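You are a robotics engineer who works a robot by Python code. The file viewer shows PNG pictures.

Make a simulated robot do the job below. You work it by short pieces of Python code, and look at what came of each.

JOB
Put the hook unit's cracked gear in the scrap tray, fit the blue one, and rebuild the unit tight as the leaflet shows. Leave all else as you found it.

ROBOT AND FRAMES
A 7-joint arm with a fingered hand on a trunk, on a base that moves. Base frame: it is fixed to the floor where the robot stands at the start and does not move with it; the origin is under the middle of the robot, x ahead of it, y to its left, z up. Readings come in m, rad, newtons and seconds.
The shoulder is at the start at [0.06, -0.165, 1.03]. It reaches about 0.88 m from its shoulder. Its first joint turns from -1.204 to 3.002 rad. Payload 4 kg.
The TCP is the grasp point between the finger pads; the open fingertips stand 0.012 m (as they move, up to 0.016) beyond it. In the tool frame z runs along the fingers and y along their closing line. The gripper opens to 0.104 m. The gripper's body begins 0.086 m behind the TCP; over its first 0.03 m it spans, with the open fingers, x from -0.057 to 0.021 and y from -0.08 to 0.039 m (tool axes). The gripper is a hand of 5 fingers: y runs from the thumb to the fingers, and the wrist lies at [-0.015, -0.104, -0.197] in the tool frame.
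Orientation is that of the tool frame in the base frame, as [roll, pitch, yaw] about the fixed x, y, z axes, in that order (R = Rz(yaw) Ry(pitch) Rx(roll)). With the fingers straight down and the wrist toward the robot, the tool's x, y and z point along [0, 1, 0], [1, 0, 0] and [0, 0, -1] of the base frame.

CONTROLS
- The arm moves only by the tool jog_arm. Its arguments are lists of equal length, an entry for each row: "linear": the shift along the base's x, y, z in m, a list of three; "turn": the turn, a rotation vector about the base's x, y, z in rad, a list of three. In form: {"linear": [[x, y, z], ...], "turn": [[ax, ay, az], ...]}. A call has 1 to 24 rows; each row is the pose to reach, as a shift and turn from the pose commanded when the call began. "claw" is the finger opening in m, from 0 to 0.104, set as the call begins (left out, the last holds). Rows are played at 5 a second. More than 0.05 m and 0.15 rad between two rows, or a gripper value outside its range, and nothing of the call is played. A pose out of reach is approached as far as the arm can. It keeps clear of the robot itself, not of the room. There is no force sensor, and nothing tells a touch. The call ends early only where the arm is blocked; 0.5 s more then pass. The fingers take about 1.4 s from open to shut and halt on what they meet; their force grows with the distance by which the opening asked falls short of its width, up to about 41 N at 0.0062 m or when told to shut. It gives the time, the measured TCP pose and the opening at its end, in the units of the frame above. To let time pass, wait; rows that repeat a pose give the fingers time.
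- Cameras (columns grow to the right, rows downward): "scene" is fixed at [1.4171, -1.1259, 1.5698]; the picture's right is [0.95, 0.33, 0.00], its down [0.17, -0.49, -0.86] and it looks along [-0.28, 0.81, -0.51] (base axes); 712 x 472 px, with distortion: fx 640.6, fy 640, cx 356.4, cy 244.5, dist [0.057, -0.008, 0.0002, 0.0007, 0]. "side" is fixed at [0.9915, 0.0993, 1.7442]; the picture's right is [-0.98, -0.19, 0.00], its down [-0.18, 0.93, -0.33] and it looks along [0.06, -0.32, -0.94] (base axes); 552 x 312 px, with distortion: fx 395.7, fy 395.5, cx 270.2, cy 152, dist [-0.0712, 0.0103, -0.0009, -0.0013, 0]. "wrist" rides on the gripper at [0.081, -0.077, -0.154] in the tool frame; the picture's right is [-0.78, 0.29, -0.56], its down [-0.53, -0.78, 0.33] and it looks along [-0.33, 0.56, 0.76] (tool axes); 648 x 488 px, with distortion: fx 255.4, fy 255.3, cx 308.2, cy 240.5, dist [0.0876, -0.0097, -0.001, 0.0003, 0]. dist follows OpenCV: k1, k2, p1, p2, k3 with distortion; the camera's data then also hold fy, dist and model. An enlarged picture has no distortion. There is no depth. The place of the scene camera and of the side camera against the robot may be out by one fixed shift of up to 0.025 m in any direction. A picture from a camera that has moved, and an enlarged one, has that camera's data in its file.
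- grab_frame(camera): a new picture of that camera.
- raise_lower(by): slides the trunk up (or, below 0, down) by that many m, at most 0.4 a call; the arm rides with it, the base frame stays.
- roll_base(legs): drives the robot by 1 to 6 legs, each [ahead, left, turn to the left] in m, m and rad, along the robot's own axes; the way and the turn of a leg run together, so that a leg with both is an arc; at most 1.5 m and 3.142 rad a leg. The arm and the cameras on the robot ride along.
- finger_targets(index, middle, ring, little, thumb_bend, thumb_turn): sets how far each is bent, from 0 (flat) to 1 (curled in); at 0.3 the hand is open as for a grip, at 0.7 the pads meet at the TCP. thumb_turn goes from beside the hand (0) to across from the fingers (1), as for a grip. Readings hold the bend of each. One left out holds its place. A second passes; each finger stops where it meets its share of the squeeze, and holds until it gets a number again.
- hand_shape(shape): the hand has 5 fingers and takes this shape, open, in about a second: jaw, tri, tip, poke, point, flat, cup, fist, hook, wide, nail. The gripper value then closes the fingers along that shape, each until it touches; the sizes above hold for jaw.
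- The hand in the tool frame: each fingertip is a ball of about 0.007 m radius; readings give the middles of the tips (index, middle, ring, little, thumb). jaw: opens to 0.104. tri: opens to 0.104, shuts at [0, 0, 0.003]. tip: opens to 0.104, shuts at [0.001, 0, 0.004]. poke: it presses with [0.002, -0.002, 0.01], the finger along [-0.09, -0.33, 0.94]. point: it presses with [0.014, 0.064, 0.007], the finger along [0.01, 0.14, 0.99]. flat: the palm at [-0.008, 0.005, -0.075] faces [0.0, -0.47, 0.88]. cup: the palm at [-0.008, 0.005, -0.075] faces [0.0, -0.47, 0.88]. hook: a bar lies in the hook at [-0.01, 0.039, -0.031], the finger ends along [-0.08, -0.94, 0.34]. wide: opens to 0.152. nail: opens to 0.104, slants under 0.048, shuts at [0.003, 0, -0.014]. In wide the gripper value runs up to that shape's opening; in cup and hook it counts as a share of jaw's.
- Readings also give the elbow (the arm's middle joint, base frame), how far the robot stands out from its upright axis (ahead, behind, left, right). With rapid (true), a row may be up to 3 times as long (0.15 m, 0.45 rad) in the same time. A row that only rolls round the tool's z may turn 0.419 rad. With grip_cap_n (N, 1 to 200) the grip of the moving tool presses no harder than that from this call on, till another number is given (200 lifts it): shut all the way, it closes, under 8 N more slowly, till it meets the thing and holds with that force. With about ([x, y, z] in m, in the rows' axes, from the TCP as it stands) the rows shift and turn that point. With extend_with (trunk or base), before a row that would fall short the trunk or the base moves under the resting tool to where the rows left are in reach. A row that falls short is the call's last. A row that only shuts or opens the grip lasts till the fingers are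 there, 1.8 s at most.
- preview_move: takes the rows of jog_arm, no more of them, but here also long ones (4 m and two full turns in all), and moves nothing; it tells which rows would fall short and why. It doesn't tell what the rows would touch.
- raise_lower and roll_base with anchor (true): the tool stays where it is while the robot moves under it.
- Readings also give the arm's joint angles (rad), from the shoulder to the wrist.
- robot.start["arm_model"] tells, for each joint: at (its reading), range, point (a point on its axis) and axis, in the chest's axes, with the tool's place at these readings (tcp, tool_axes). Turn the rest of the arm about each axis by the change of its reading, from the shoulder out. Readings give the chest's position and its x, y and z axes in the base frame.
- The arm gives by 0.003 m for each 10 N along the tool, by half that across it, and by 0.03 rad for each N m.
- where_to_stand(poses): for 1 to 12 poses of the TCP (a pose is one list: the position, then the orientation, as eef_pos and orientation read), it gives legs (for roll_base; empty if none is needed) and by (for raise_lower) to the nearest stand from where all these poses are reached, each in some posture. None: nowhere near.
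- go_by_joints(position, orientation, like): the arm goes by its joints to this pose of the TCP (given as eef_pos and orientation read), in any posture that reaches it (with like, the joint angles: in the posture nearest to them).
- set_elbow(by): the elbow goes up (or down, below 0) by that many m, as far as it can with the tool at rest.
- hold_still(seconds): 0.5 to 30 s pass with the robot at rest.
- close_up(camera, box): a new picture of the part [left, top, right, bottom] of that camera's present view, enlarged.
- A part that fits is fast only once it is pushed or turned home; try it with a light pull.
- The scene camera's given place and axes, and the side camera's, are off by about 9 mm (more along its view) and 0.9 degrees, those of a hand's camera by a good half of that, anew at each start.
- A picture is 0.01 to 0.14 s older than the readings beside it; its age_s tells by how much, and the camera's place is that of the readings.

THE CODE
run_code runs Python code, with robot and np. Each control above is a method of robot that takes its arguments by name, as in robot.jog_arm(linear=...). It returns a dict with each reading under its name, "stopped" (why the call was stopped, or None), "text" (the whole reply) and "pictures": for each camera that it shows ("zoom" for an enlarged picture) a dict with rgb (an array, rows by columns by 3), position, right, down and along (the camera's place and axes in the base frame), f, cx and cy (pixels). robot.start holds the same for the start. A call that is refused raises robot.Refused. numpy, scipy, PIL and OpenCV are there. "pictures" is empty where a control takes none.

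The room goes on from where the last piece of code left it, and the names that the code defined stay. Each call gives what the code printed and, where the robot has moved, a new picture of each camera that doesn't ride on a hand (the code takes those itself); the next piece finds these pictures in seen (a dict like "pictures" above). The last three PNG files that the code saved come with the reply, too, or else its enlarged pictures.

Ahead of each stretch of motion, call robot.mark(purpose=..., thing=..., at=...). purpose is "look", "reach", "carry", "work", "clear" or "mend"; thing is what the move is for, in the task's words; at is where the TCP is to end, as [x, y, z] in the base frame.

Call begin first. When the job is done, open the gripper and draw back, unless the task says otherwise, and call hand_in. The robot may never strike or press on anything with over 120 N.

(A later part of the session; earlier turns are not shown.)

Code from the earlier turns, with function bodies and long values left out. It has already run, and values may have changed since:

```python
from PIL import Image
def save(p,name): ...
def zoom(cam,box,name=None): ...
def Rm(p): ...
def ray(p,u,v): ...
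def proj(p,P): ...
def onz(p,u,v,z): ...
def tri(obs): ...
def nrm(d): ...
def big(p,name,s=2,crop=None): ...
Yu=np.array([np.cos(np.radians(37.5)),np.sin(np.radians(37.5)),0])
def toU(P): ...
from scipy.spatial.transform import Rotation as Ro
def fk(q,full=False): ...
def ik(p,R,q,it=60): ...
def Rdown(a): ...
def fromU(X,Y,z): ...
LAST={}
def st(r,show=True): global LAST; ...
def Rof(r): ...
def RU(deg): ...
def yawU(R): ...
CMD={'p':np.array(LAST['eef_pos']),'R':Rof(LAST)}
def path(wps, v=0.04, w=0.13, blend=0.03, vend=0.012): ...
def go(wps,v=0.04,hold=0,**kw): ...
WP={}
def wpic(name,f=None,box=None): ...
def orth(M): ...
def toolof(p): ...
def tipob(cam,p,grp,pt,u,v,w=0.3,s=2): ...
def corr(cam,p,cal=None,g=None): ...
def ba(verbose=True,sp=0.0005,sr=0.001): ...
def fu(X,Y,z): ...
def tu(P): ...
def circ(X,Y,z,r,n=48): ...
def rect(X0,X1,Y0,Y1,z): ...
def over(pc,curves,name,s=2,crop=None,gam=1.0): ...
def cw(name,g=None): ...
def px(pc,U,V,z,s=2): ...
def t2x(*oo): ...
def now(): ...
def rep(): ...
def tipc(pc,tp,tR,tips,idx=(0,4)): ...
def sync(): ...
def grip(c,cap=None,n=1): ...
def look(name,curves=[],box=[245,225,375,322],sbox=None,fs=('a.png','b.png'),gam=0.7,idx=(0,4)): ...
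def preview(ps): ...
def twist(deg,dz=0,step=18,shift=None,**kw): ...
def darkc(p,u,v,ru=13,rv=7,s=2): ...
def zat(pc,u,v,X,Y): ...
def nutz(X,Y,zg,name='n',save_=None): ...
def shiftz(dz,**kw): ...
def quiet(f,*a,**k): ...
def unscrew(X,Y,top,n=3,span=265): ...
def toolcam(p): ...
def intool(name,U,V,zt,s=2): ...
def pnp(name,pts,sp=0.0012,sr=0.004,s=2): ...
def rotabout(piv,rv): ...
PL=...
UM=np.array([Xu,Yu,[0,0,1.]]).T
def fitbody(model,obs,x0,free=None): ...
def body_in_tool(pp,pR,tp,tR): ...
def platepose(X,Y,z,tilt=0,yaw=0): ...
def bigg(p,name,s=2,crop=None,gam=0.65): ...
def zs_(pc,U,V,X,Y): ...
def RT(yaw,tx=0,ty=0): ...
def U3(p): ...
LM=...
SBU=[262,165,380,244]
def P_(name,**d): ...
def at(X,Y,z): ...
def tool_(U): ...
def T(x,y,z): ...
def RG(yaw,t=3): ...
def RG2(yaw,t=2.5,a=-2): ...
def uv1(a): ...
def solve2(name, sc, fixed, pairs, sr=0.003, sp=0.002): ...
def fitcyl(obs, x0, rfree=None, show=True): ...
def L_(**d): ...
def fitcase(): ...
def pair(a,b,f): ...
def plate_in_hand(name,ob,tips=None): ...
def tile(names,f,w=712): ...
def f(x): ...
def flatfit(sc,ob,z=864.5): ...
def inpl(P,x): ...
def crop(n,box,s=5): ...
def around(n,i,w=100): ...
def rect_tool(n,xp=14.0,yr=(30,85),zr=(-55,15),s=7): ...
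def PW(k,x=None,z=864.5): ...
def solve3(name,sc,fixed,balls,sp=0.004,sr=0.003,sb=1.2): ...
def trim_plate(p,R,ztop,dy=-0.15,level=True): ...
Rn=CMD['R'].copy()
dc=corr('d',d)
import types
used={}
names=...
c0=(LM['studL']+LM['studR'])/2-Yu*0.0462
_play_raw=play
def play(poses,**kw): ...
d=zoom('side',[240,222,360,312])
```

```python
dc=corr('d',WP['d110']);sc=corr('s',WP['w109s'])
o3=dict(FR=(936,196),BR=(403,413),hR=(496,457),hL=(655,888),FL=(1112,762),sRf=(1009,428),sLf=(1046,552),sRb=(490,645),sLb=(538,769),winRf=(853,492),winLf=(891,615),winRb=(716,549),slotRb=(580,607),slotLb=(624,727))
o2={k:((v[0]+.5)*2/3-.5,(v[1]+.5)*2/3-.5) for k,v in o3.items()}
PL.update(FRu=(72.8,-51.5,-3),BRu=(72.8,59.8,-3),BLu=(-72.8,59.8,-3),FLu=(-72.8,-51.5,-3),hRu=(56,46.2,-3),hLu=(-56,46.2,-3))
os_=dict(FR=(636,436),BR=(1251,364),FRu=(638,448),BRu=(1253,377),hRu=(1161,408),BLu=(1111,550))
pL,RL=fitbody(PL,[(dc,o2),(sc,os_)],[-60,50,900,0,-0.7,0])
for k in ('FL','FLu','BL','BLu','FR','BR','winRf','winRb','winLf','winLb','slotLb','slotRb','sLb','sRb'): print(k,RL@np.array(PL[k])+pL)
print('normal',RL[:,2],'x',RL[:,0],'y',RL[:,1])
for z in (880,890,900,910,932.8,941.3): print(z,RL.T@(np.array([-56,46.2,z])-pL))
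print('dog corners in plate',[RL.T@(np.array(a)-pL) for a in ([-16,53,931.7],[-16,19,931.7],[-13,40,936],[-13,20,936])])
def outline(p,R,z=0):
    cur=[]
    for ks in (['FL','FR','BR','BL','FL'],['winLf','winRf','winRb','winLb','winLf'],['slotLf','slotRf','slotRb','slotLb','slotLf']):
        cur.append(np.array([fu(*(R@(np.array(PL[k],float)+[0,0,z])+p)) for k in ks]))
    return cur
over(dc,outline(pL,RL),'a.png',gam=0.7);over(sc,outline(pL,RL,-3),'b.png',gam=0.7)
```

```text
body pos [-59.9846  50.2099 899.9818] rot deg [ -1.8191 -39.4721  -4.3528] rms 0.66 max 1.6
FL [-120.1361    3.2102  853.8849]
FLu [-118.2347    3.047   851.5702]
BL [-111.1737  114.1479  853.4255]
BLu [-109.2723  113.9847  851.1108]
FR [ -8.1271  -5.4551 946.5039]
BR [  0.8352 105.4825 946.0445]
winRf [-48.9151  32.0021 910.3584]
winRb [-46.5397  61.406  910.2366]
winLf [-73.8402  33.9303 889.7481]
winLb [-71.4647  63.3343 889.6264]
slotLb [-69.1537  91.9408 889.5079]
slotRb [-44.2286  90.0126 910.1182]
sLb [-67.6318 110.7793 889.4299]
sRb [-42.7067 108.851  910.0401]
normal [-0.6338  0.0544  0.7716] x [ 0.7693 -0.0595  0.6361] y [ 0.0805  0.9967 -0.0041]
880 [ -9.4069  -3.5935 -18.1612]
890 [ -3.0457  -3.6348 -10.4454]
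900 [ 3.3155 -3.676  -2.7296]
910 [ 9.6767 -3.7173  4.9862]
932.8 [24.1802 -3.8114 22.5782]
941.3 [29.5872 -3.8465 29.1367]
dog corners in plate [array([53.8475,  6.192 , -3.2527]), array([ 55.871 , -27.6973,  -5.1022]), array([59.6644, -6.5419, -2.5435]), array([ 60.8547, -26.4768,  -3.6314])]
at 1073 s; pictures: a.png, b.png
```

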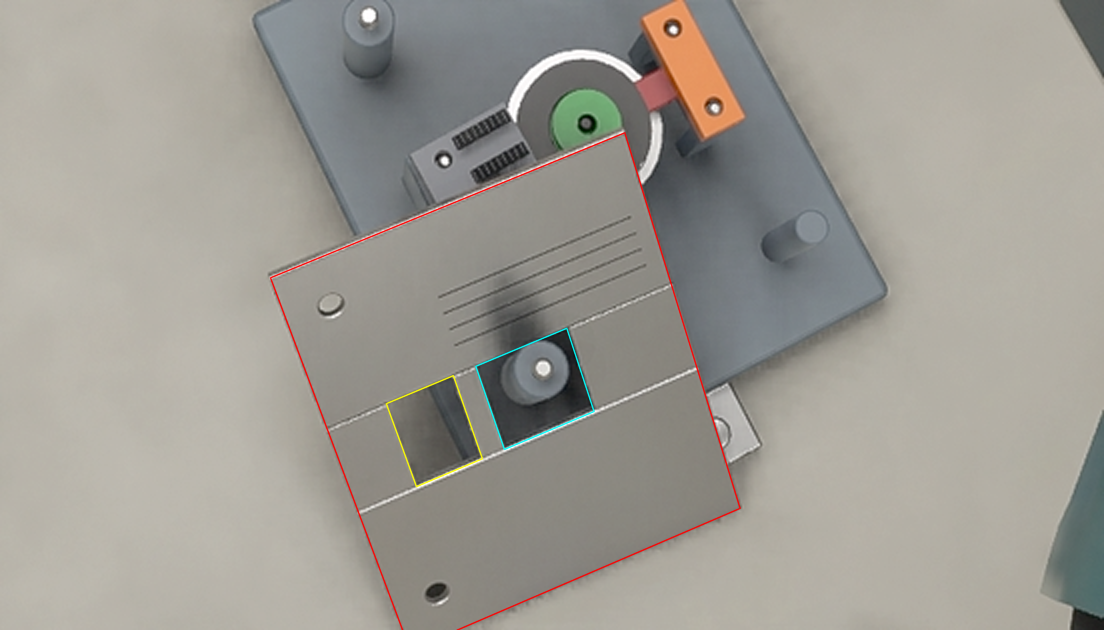

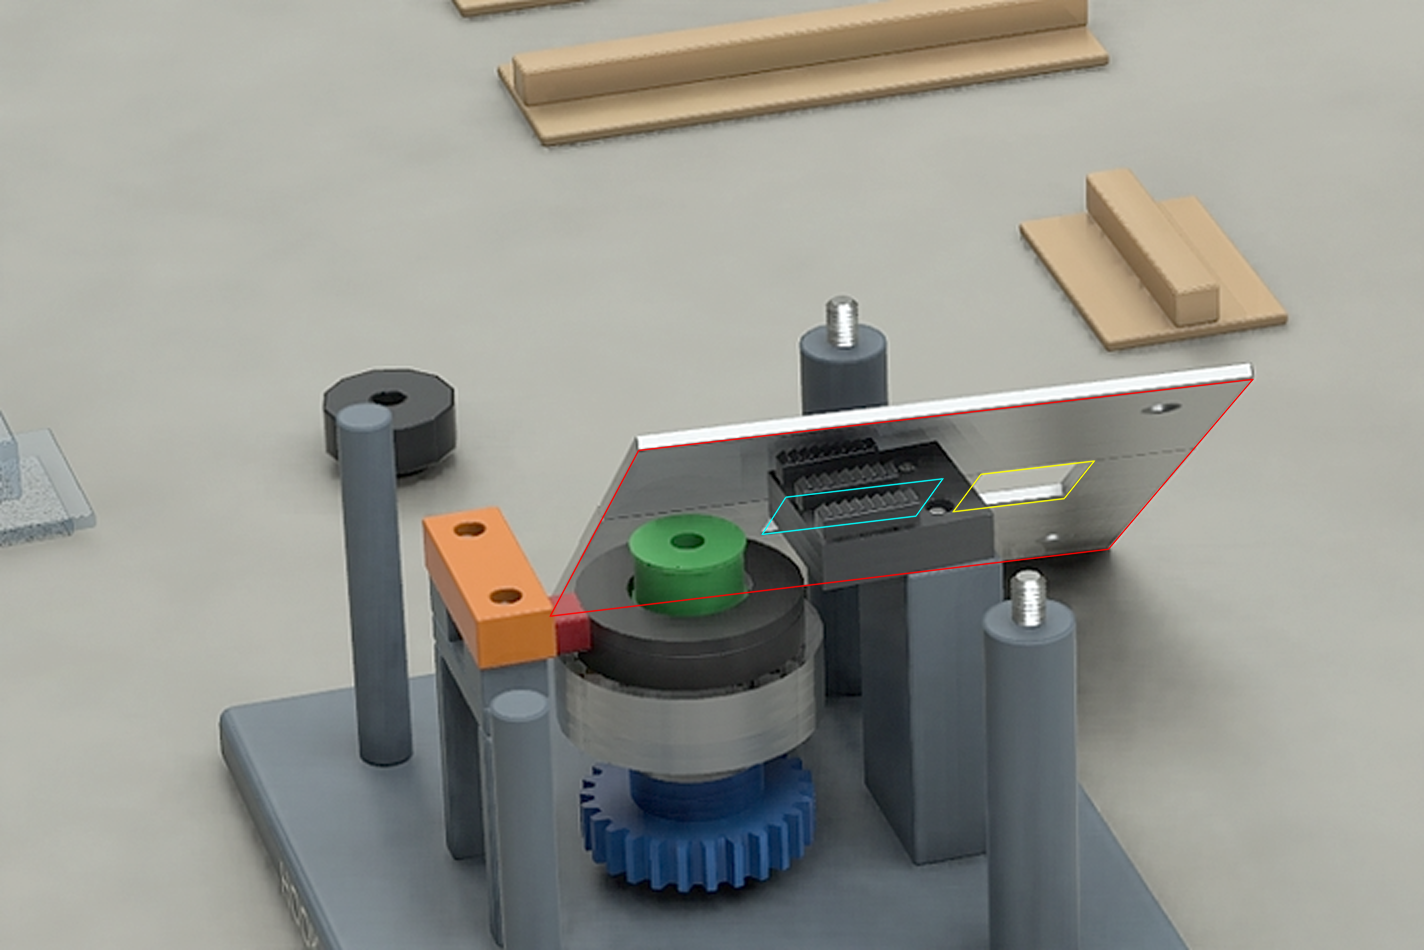

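```python
P_LEAN,R_LEAN=pL.copy(),RL.copy()
RHP=UM.T@RG2(0,-3.2,-6.6)          # tool axes in plate frame
TCP_P=np.array([-11.3,5.7,-8.6])   # TCP in plate frame
for nm,t_ in dict(index=(6,60,1.5),middle=(-11,60,2.8),ring=(-28.5,60,-0.9),little=(-43,67,-27),thumb=(-10,-62.9,-2.3),thumb_open=(0,-71.8,-5.8),cam=(81,-77,-154),wrist=(-15,-104,-197)).items():
    q_=RHP@np.array(t_)+TCP_P;print(nm,q_.round(1),(R_LEAN@q_+P_LEAN).round(1))
R_GR=UM@R_LEAN@RHP
T_GR=R_LEAN@TCP_P+P_LEAN;NRM=R_LEAN[:,2]
print('tcp',T_GR)
for z_ in (932.8,941.3): print('post in tool',RHP.T@(R_LEAN.T@(np.array([-56,46.2,z_])-P_LEAN)-TCP_P))
DC=np.array([2.8,-0.3,0.5])
R_LV=UM@RHP
def slerp(Ra,Rb,t_): return Ro.from_rotvec(Ro.from_matrix(Rb@Ra.T).as_rotvec()*t_).as_matrix()@Ra
rows=[(fu(-330,170,1090),slerp(CMD['R'],R_GR,0.5)),(fu(*(T_GR+DC+NRM*110)),R_GR),(fu(*(T_GR+DC+NRM*35)),R_GR),(fu(*(T_GR+DC)),R_GR),(fu(*(T_GR+DC+[0,0,45])),R_GR),(fu(*(T_GR+DC+[0,0,70])),slerp(R_GR,R_LV,0.5)),(fu(-30,25,965),R_LV),(fu(-8.8,5.7,945),R_LV),(fu(-8.8,5.7,927),R_LV)]
print(np.degrees(Ro.from_matrix(R_GR@CMD['R'].T).magnitude()))
r=preview(rows)
```

```text
index [-17.   65.5  -2.9] [-66.  116.3 886.7]
middle [-0.1 65.6 -5.1] [-51.5 115.3 895.7]
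ring [17.6 65.2 -2.4] [-39.7 114.  909. ]
little [33.6 69.2 23.5] [-43.5 118.4 939.2]
thumb [ -1.6 -57.  -14.1] [-56.9  -7.3 888.3]
thumb_open [-11.4 -66.3 -11.1] [-67.1 -15.8 884.4]
cam [-84.1 -88.5 139.8] [-220.5  -25.4  954.7]
wrist [  13.9 -120.3  174. ] [-169.2  -61.  1043.6]
tcp [-62.7679  56.096  886.1346]
post in tool [-33.6845  -5.6428 -33.984 ]
post in tool [-38.717   -4.8903 -40.7926]
86.68028596521033
every row is in reach
fingertips at the last pose, as now bent (base frame): [[0.944, 0.013, 0.925], [0.948, -0.002, 0.928], [0.955, -0.019, 0.989], [0.962, -0.03, 0.993], [0.959, 0.016, 0.931]]
at 1073 s; pictures: scene, side
```

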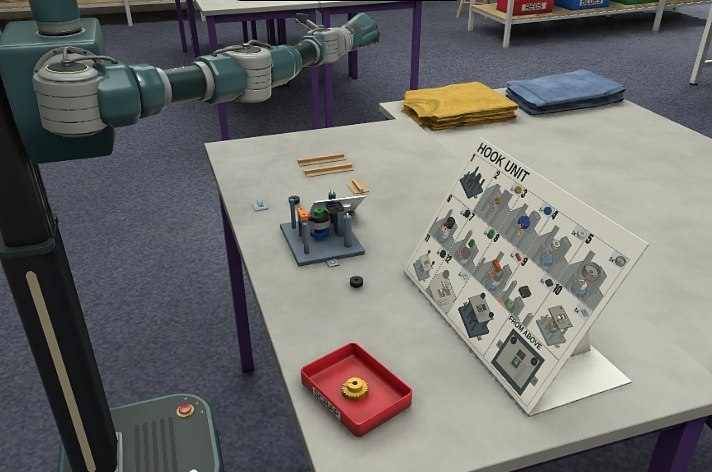

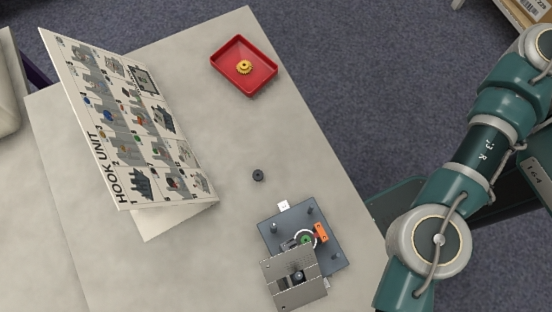

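```python
robot.mark(purpose='mend',thing='top plate',at=[float(a) for a in fu(*(T_GR+DC))])
r=robot.hand_shape(shape='wide');st(r)
CMD['p']=np.array(r['eef_pos']);CMD['R']=Rof(r)
wps=[(fu(-330,170,1090),slerp(CMD['R'],R_GR,0.5)),(fu(*(T_GR+DC+NRM*110)),R_GR),(fu(*(T_GR+DC+NRM*35)),R_GR,0.02)]
ps=path(wps,v=0.04);print(len(ps))
play(ps,claw=0.126)
print(LAST['bend'],np.array(LAST['fingertips'])*1000)
pc,sc=look('w111',outline(P_LEAN,R_LEAN),box=[110,110,470,381],sbox=SBU,idx=(0,1,2,4))
```

```text
t 1073.8 stopped None pos [0.8682 0.5475 1.1464] U [-0.4841  0.269   1.1464] rpy [ 2.268 -0.5    2.845] gap 0.1448
18
t 1078.8 stopped None pos [0.947  0.101  0.9143] U [-0.0819  0.0597  0.9143] rpy [3.028 0.633 2.15 ] gap 0.1253
   err mm [1.7819 1.0082 0.6601] rot mrad [ 2.061  -2.0458  4.37  ] yaw -0.5 q [1.492, 0.202, -1.962, 1.735, 0.679, -1.796, 1.447]
[0.24, 0.24, 0.23, 0.16, 0.0, 1.0] [[  6.3  70.3  -4.1]
 [-10.6  70.7  -2.1]
 [-26.6  71.3  -6.7]
 [-43.5  66.9 -26.9]
 [  0.  -70.1  -4. ]]
w111 tool U [-82.7764  59.6021 913.0328] yaw -0.24 tilt mrad [596.1523  68.8721]
at 1079 s; pictures: scene, side, a.png, b.png
```

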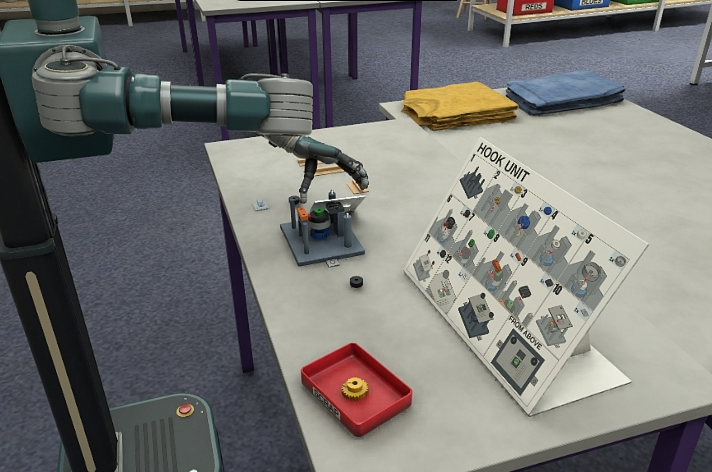

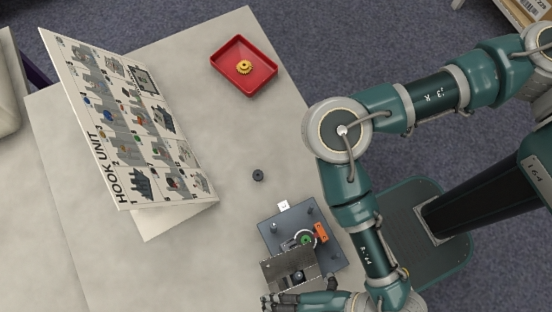

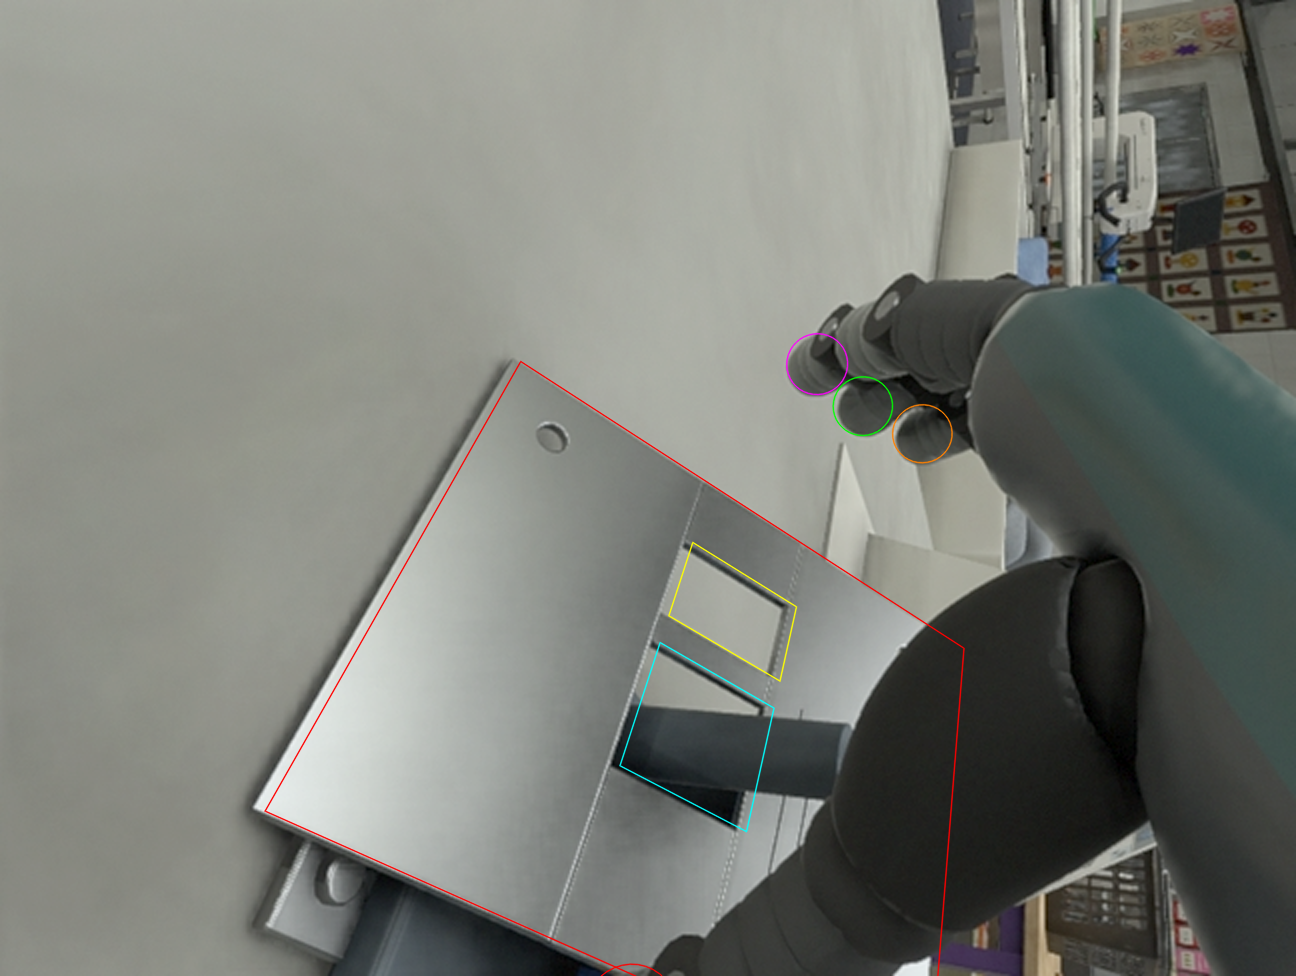

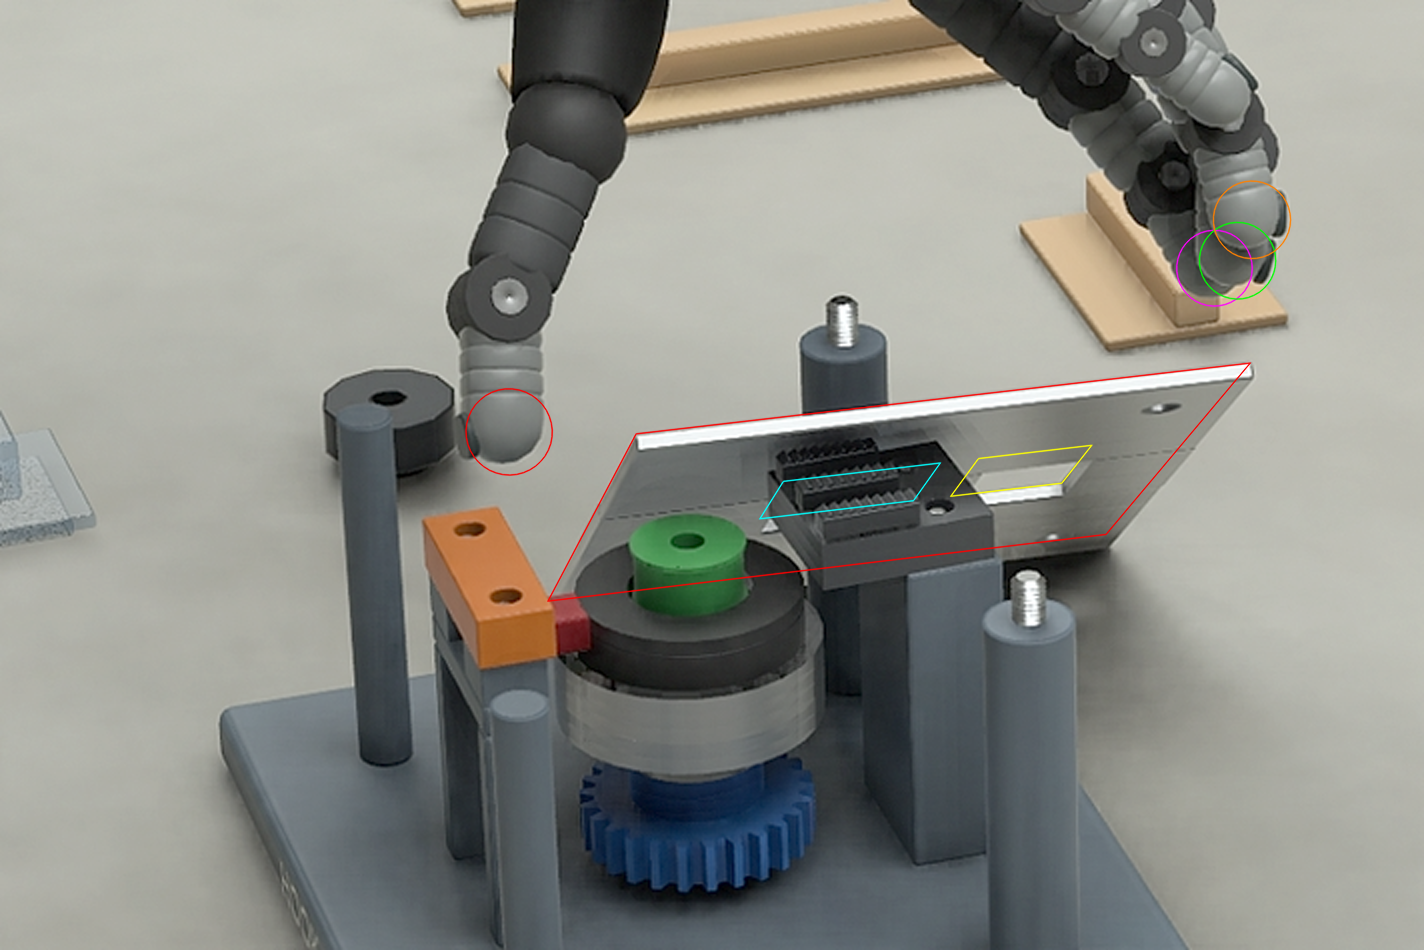

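```python
obw=dict(FL=(254,807),BL=(516,360),hL=(552,437),sLb=(702,483),sRb=(803,546),sLf=(550,940),winLf=(611,764),slotLf=(660,612),winLb=(652,641))
def PWL(k): return fu(*(R_LEAN@np.array(PL[k],float)+P_LEAN))
tpA,tRA,pcA=solve3('w111',sc,[(PWL(k),v) for k,v in obw.items()],{4:(502,425),2:(1245,213)})
print('tcp in plate',R_LEAN.T@(tu(tpA)-P_LEAN),'want',TCP_P+[0,0,35])
print('rot err deg (plate frame)',np.degrees(Ro.from_matrix((R_LEAN.T@UM.T@tRA)@RHP.T).as_rotvec()))
r=robot.finger_targets(thumb_bend=0.15);st(r);print(r['bend'],np.array(r['fingertips'])*1000)
pc,sc=look('w112',[],box=[110,130,470,401],sbox=SBU,idx=(0,1,2,4))
```

```text
w111 tool [-82.4793  59.3816 914.9825] vs cmd [-0.3283  1.6816  1.3426] yaw -0.21 tilt [596.3  68.7] res [ 0.8 -0.3 -2.3 -0.2  1.   0.4  1.6  0.1 -0.9  0.4  1.3 -0.9 -0.4 -1.3  0.3  1.2 -0.4 -0.8  2.2 -0.9  2.5 -0.9]
tcp in plate [-8.3086  7.2685 26.3303] want [-11.3   5.7  26.4]
rot err deg (plate frame) [ 0.3026 -0.1197  0.3774]
t 1079.6 stopped None pos [0.9469 0.1011 0.9141] U [-0.082   0.0597  0.9141] rpy [3.029 0.635 2.154] gap 0.124
[0.24, 0.24, 0.23, 0.16, 0.25, 1.0] [[  6.3  70.3  -4.1]
 [-10.6  70.7  -2.1]
 [-26.6  71.3  -6.7]
 [-43.5  66.9 -26.9]
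 [-10.6 -68.1  -3. ]]
w112 tool U [-82.8844  59.5946 912.9116] yaw -0.21 tilt mrad [596.0568  69.0845]
at 1080 s; pictures: scene, side, a.png, b.png
```

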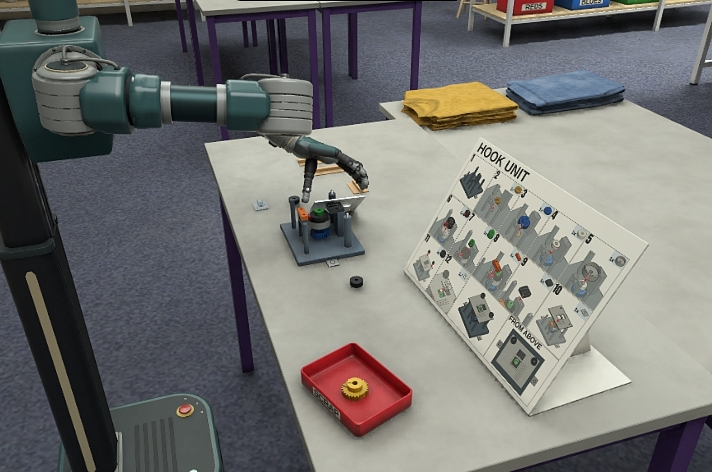

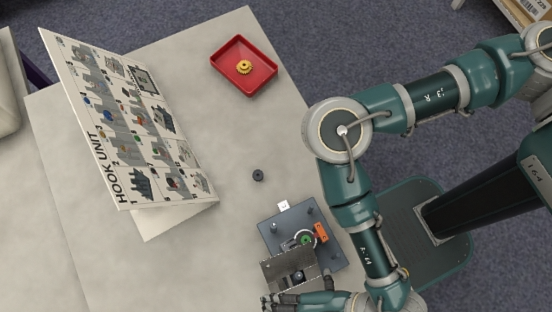

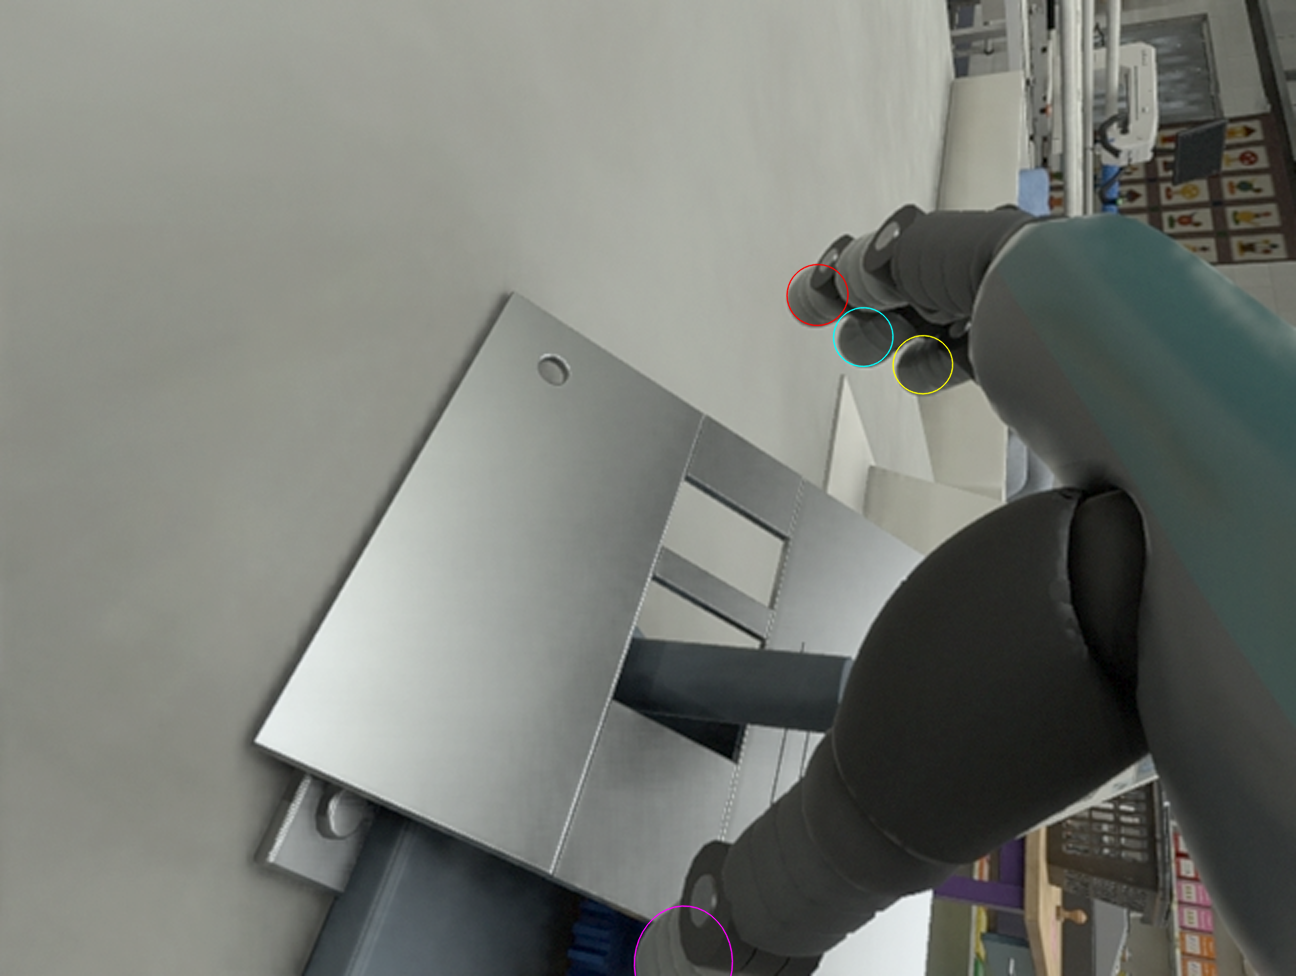

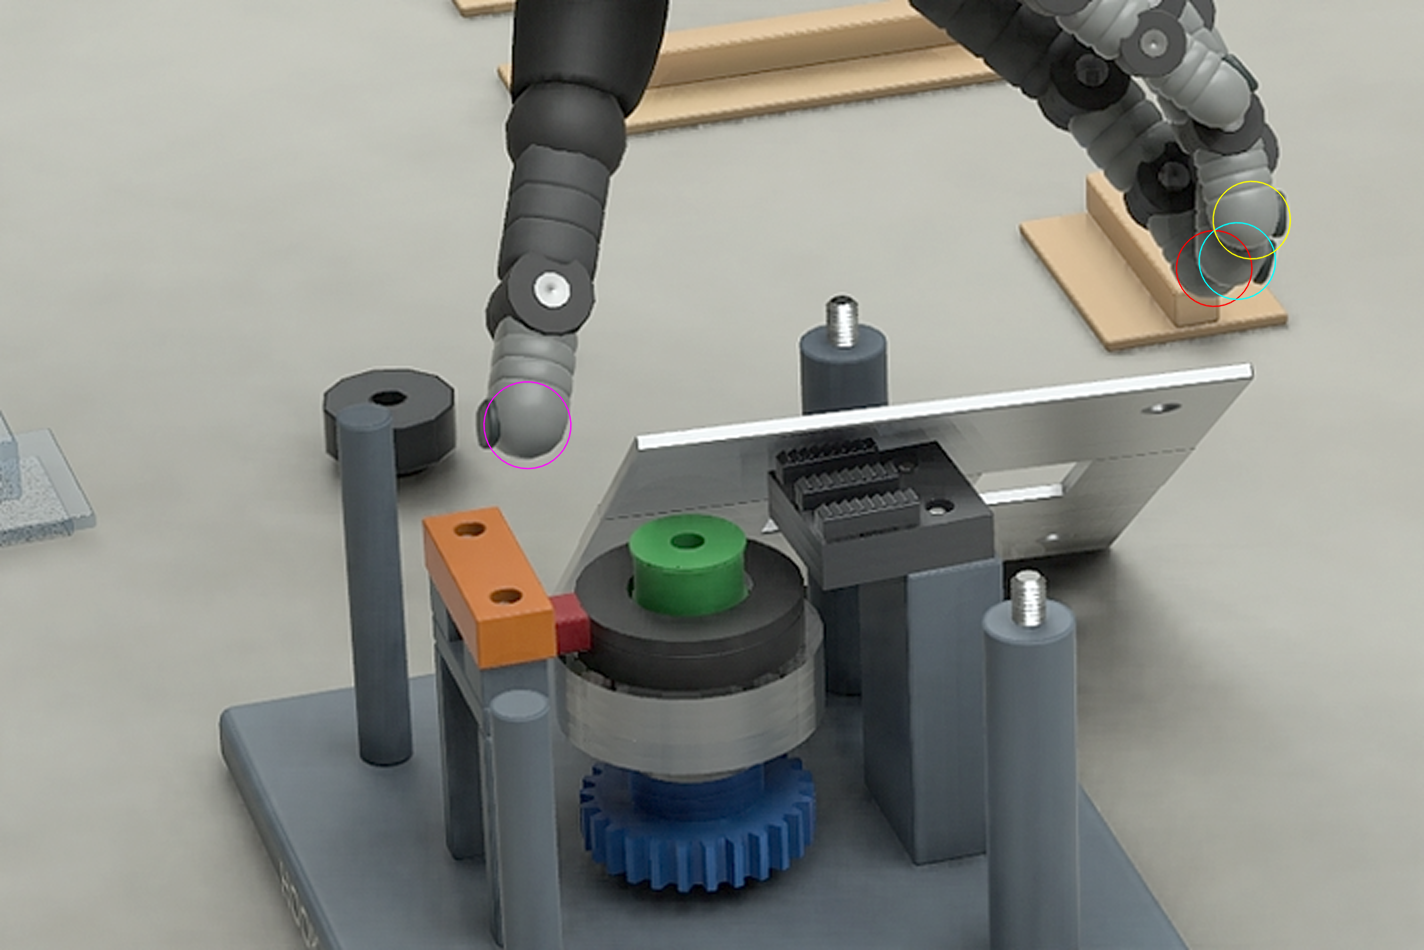

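```python
cmdU=tu(CMD['p'])
Rfix=UM@R_LEAN@Ro.from_rotvec(-np.radians([0.3,-0.12,0.38])).as_matrix()@R_LEAN.T@UM.T@CMD['R']
go([(fu(*(cmdU+R_LEAN@np.array([-3.0,-3.4,-10]))),Rfix),(fu(*(cmdU+R_LEAN@np.array([-3.0,-3.4,-34.9]))),Rfix)],v=0.008,grip_cap_n=35)
print(LAST['bend'],np.array(LAST['fingertips'])*1000)
pc,sc=look('w113',outline(P_LEAN,R_LEAN),box=[110,130,470,401],sbox=SBU,idx=(0,1,2,4))
```

```text
t 1081.0 stopped None pos [0.953  0.0839 0.8853] U [-0.0646  0.0541  0.8853] rpy [3.031 0.635 2.145] gap 0.1259
   err mm [-0.0589  2.5189  0.4826] rot mrad [-2.7709 -2.0724  6.0511] yaw -0.8 q [1.468, 0.234, -2.014, 1.745, 0.648, -1.763, 1.489]
[0.24, 0.24, 0.23, 0.16, 0.17, 1.0] [[  6.3  70.3  -4.1]
 [-10.6  70.7  -2.1]
 [-26.6  71.3  -6.7]
 [-43.5  66.9 -26.9]
 [-10.8 -69.5  -3.9]]
w113 tool U [-62.7284  53.6396 886.883 ] yaw -0.72 tilt mrad [595.8788  63.0615]
at 1081 s; pictures: scene, side, a.png, b.png
```

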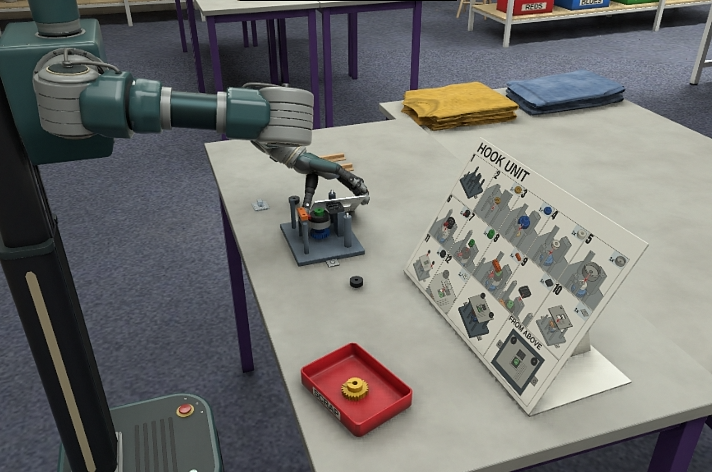

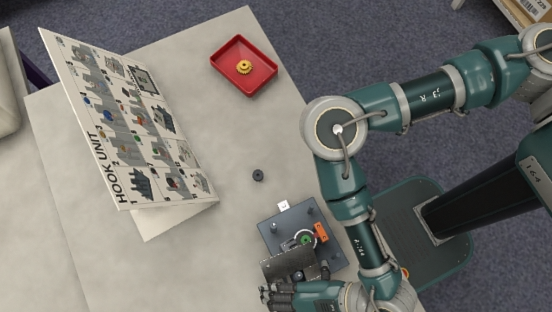

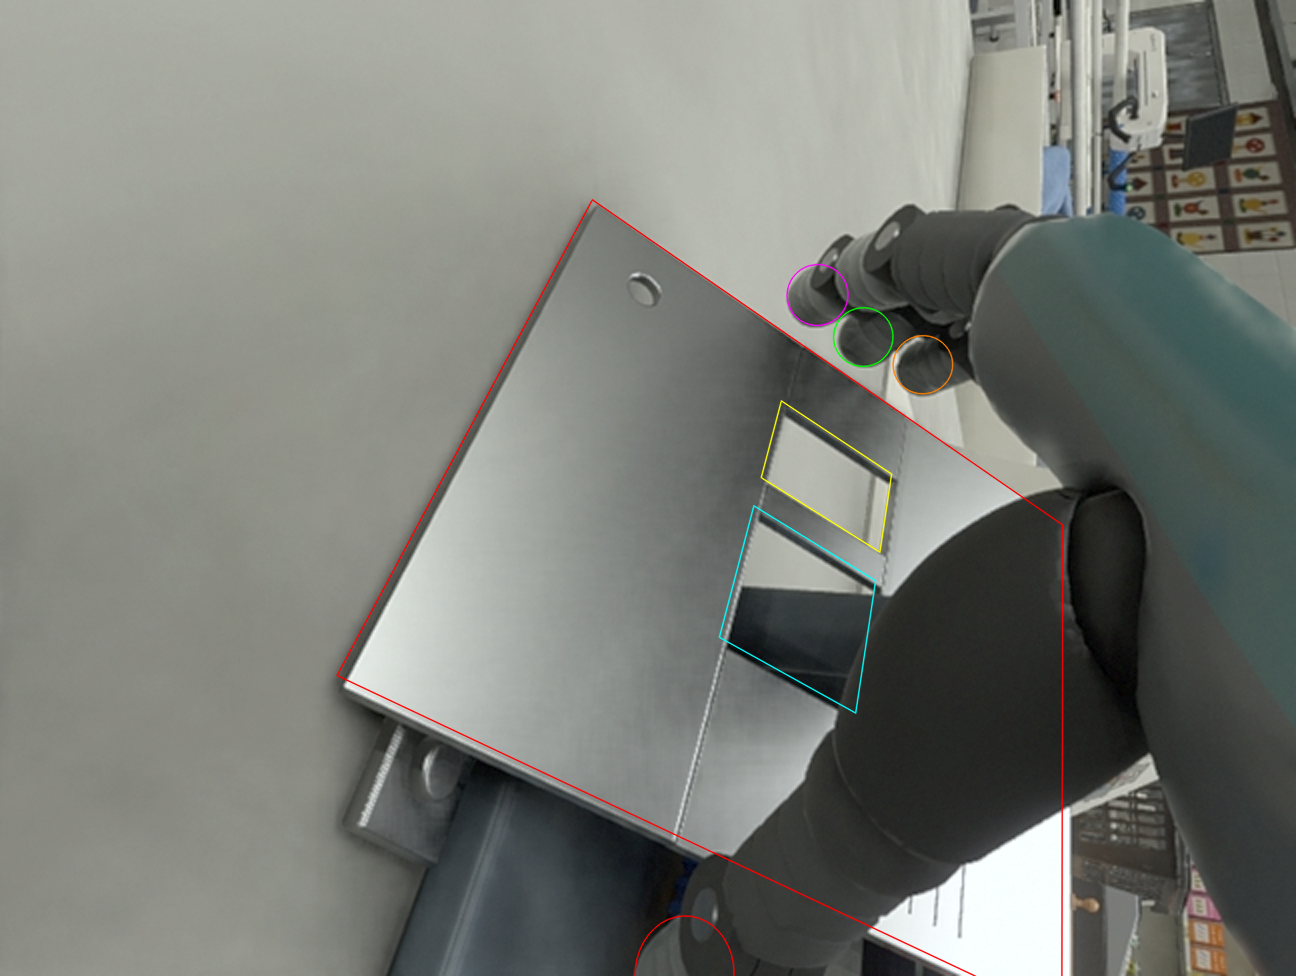

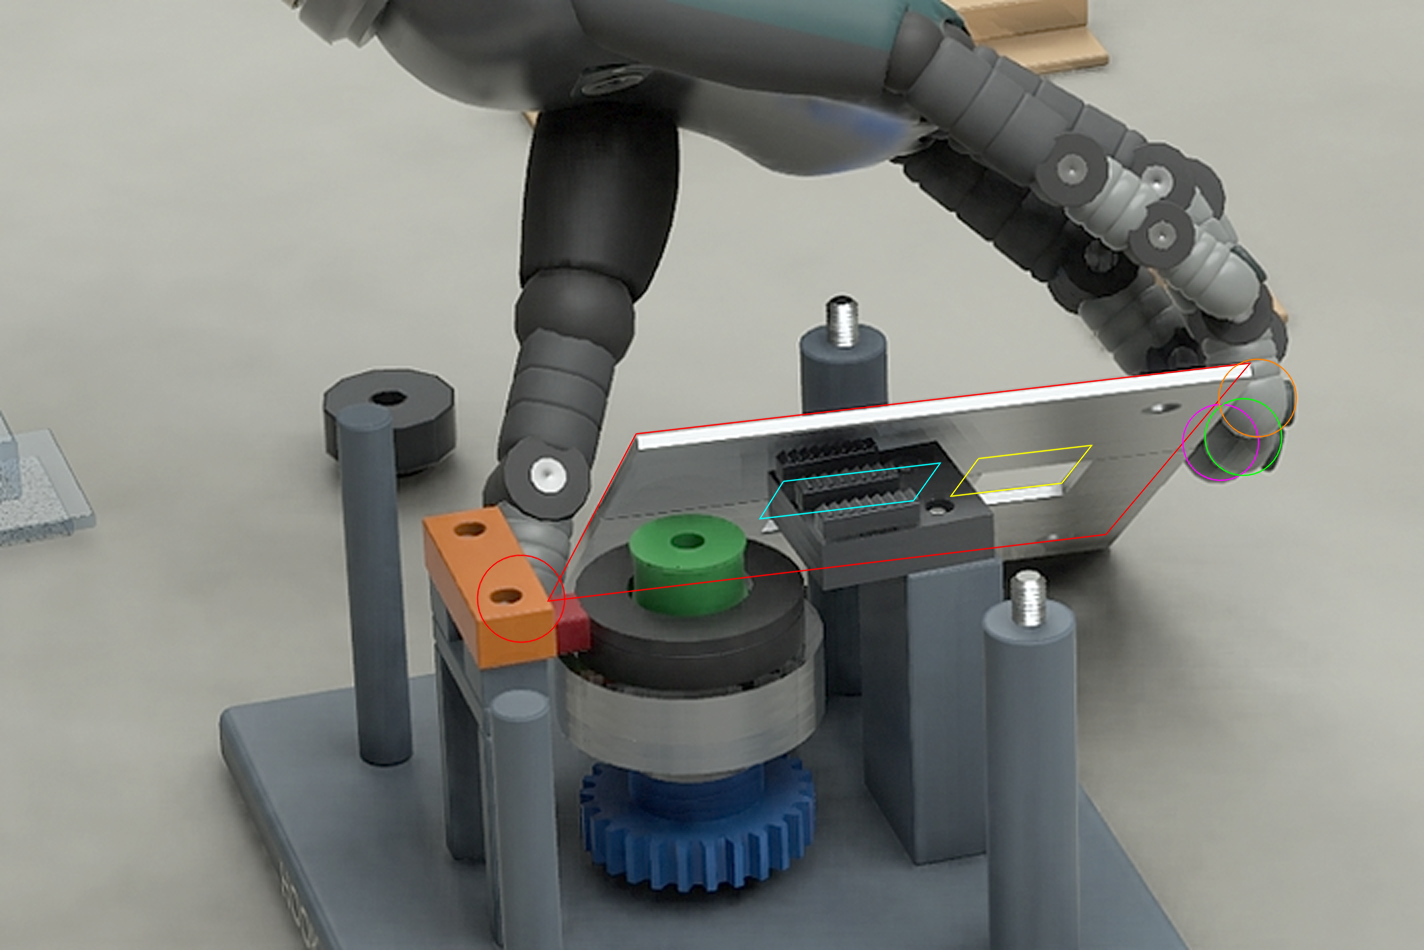

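```python
obw=dict(FL=(343,685),BL=(597,206),hL=(644,289),sLf=(676,840),winLf=(724,643),winLb=(757,511),slotLb=(784,408),sRb=(906,426))
tpA,tRA,pcA=solve3('w113',sc,[(PWL(k),v) for k,v in obw.items()],{2:(1254,401),0:(1220,446)})
def toPL(P): return R_LEAN.T@(tu(P)-P_LEAN)
print('tcp in plate',toPL(tpA),'want',TCP_P)
print('rot err deg (plate frame)',np.degrees(Ro.from_matrix((R_LEAN.T@UM.T@tRA)@RHP.T).as_rotvec()))
for nm,t_ in dict(index=(6,60,1.5),middle=(-11,60,2.8),ring=(-28.5,60,-0.9),thumb=(-10,-62.9,-2.3)).items(): print(nm,toPL(tpA+tRA@np.array(t_)/1000))
```

```text
w113 tool [-63.9627  54.5715 885.9447] vs cmd [-1.3497  1.9805  1.1273] yaw -0.55 tilt [596.5  64.2] res [ 0.8 -1.   0.4  0.2 -0.2  1.7 -1.6 -0.1  0.4  1.5  1.3  1.5  1.5 -0.5 -1.1 -5.5  2.3 -1.3  1.  -1.4]
tcp in plate [-12.2492   4.0851  -8.0722] want [-11.3   5.7  -8.6]
rot err deg (plate frame) [ 0.0322 -0.1137  0.1629]
index [-18.1194  63.8402  -2.3174]
middle [-1.2141 64.0389 -4.5221]
ring [16.4596 63.6624 -1.7944]
thumb [ -2.3515 -58.6315 -13.5833]
at 1081 s; pictures: none, as the robot has not moved
```

```python
cmdU=tu(CMD['p'])
play([(fu(*(cmdU+R_LEAN@np.array([0.9,1.2,-1.3]))),CMD['R'].copy())])
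r=robot.finger_targets(index=0.36,middle=0.355,ring=0.36,thumb_bend=0.7);st(r);print(r['bend'],np.array(r['fingertips'])*1000)
pc,sc=look('w114',outline(P_LEAN,R_LEAN),box=[110,130,470,401],sbox=SBU,idx=(0,1,2,4))
print(WP['w114']['tips']*1000)
```

```text
t 1081.9 stopped None pos [0.9548 0.0818 0.8843] U [-0.0619  0.0542  0.8843] rpy [3.031 0.635 2.145] gap 0.126
   err mm [-0.0911  1.046  -0.0819] rot mrad [-2.7709 -2.0724  6.0511] yaw -0.8 q [1.466, 0.237, -2.016, 1.744, 0.646, -1.759, 1.487]
t 1083.1 stopped None pos [0.9566 0.0821 0.8849] U [-0.061   0.0558  0.8849] rpy [3.033 0.633 2.15 ] gap 0.1093
[0.3, 0.3, 0.31, 0.16, 0.17, 1.0] [[  5.6  61.5  -0.3]
 [-10.8  58.5   3.1]
 [-27.8  59.5  -2. ]
 [-43.5  66.9 -26.9]
 [ -6.1 -62.7  -1.1]]
w114 tool U [-59.7306  55.7977 885.7031] yaw -0.57 tilt mrad [592.6651  65.9223]
[[  5.6  61.5  -0.3]
 [-10.8  58.5   3.1]
 [-27.8  59.5  -2. ]
 [-43.5  66.9 -26.9]
 [ -6.1 -62.7  -1.1]]
at 1083 s; pictures: scene, side, a.png, b.png
```

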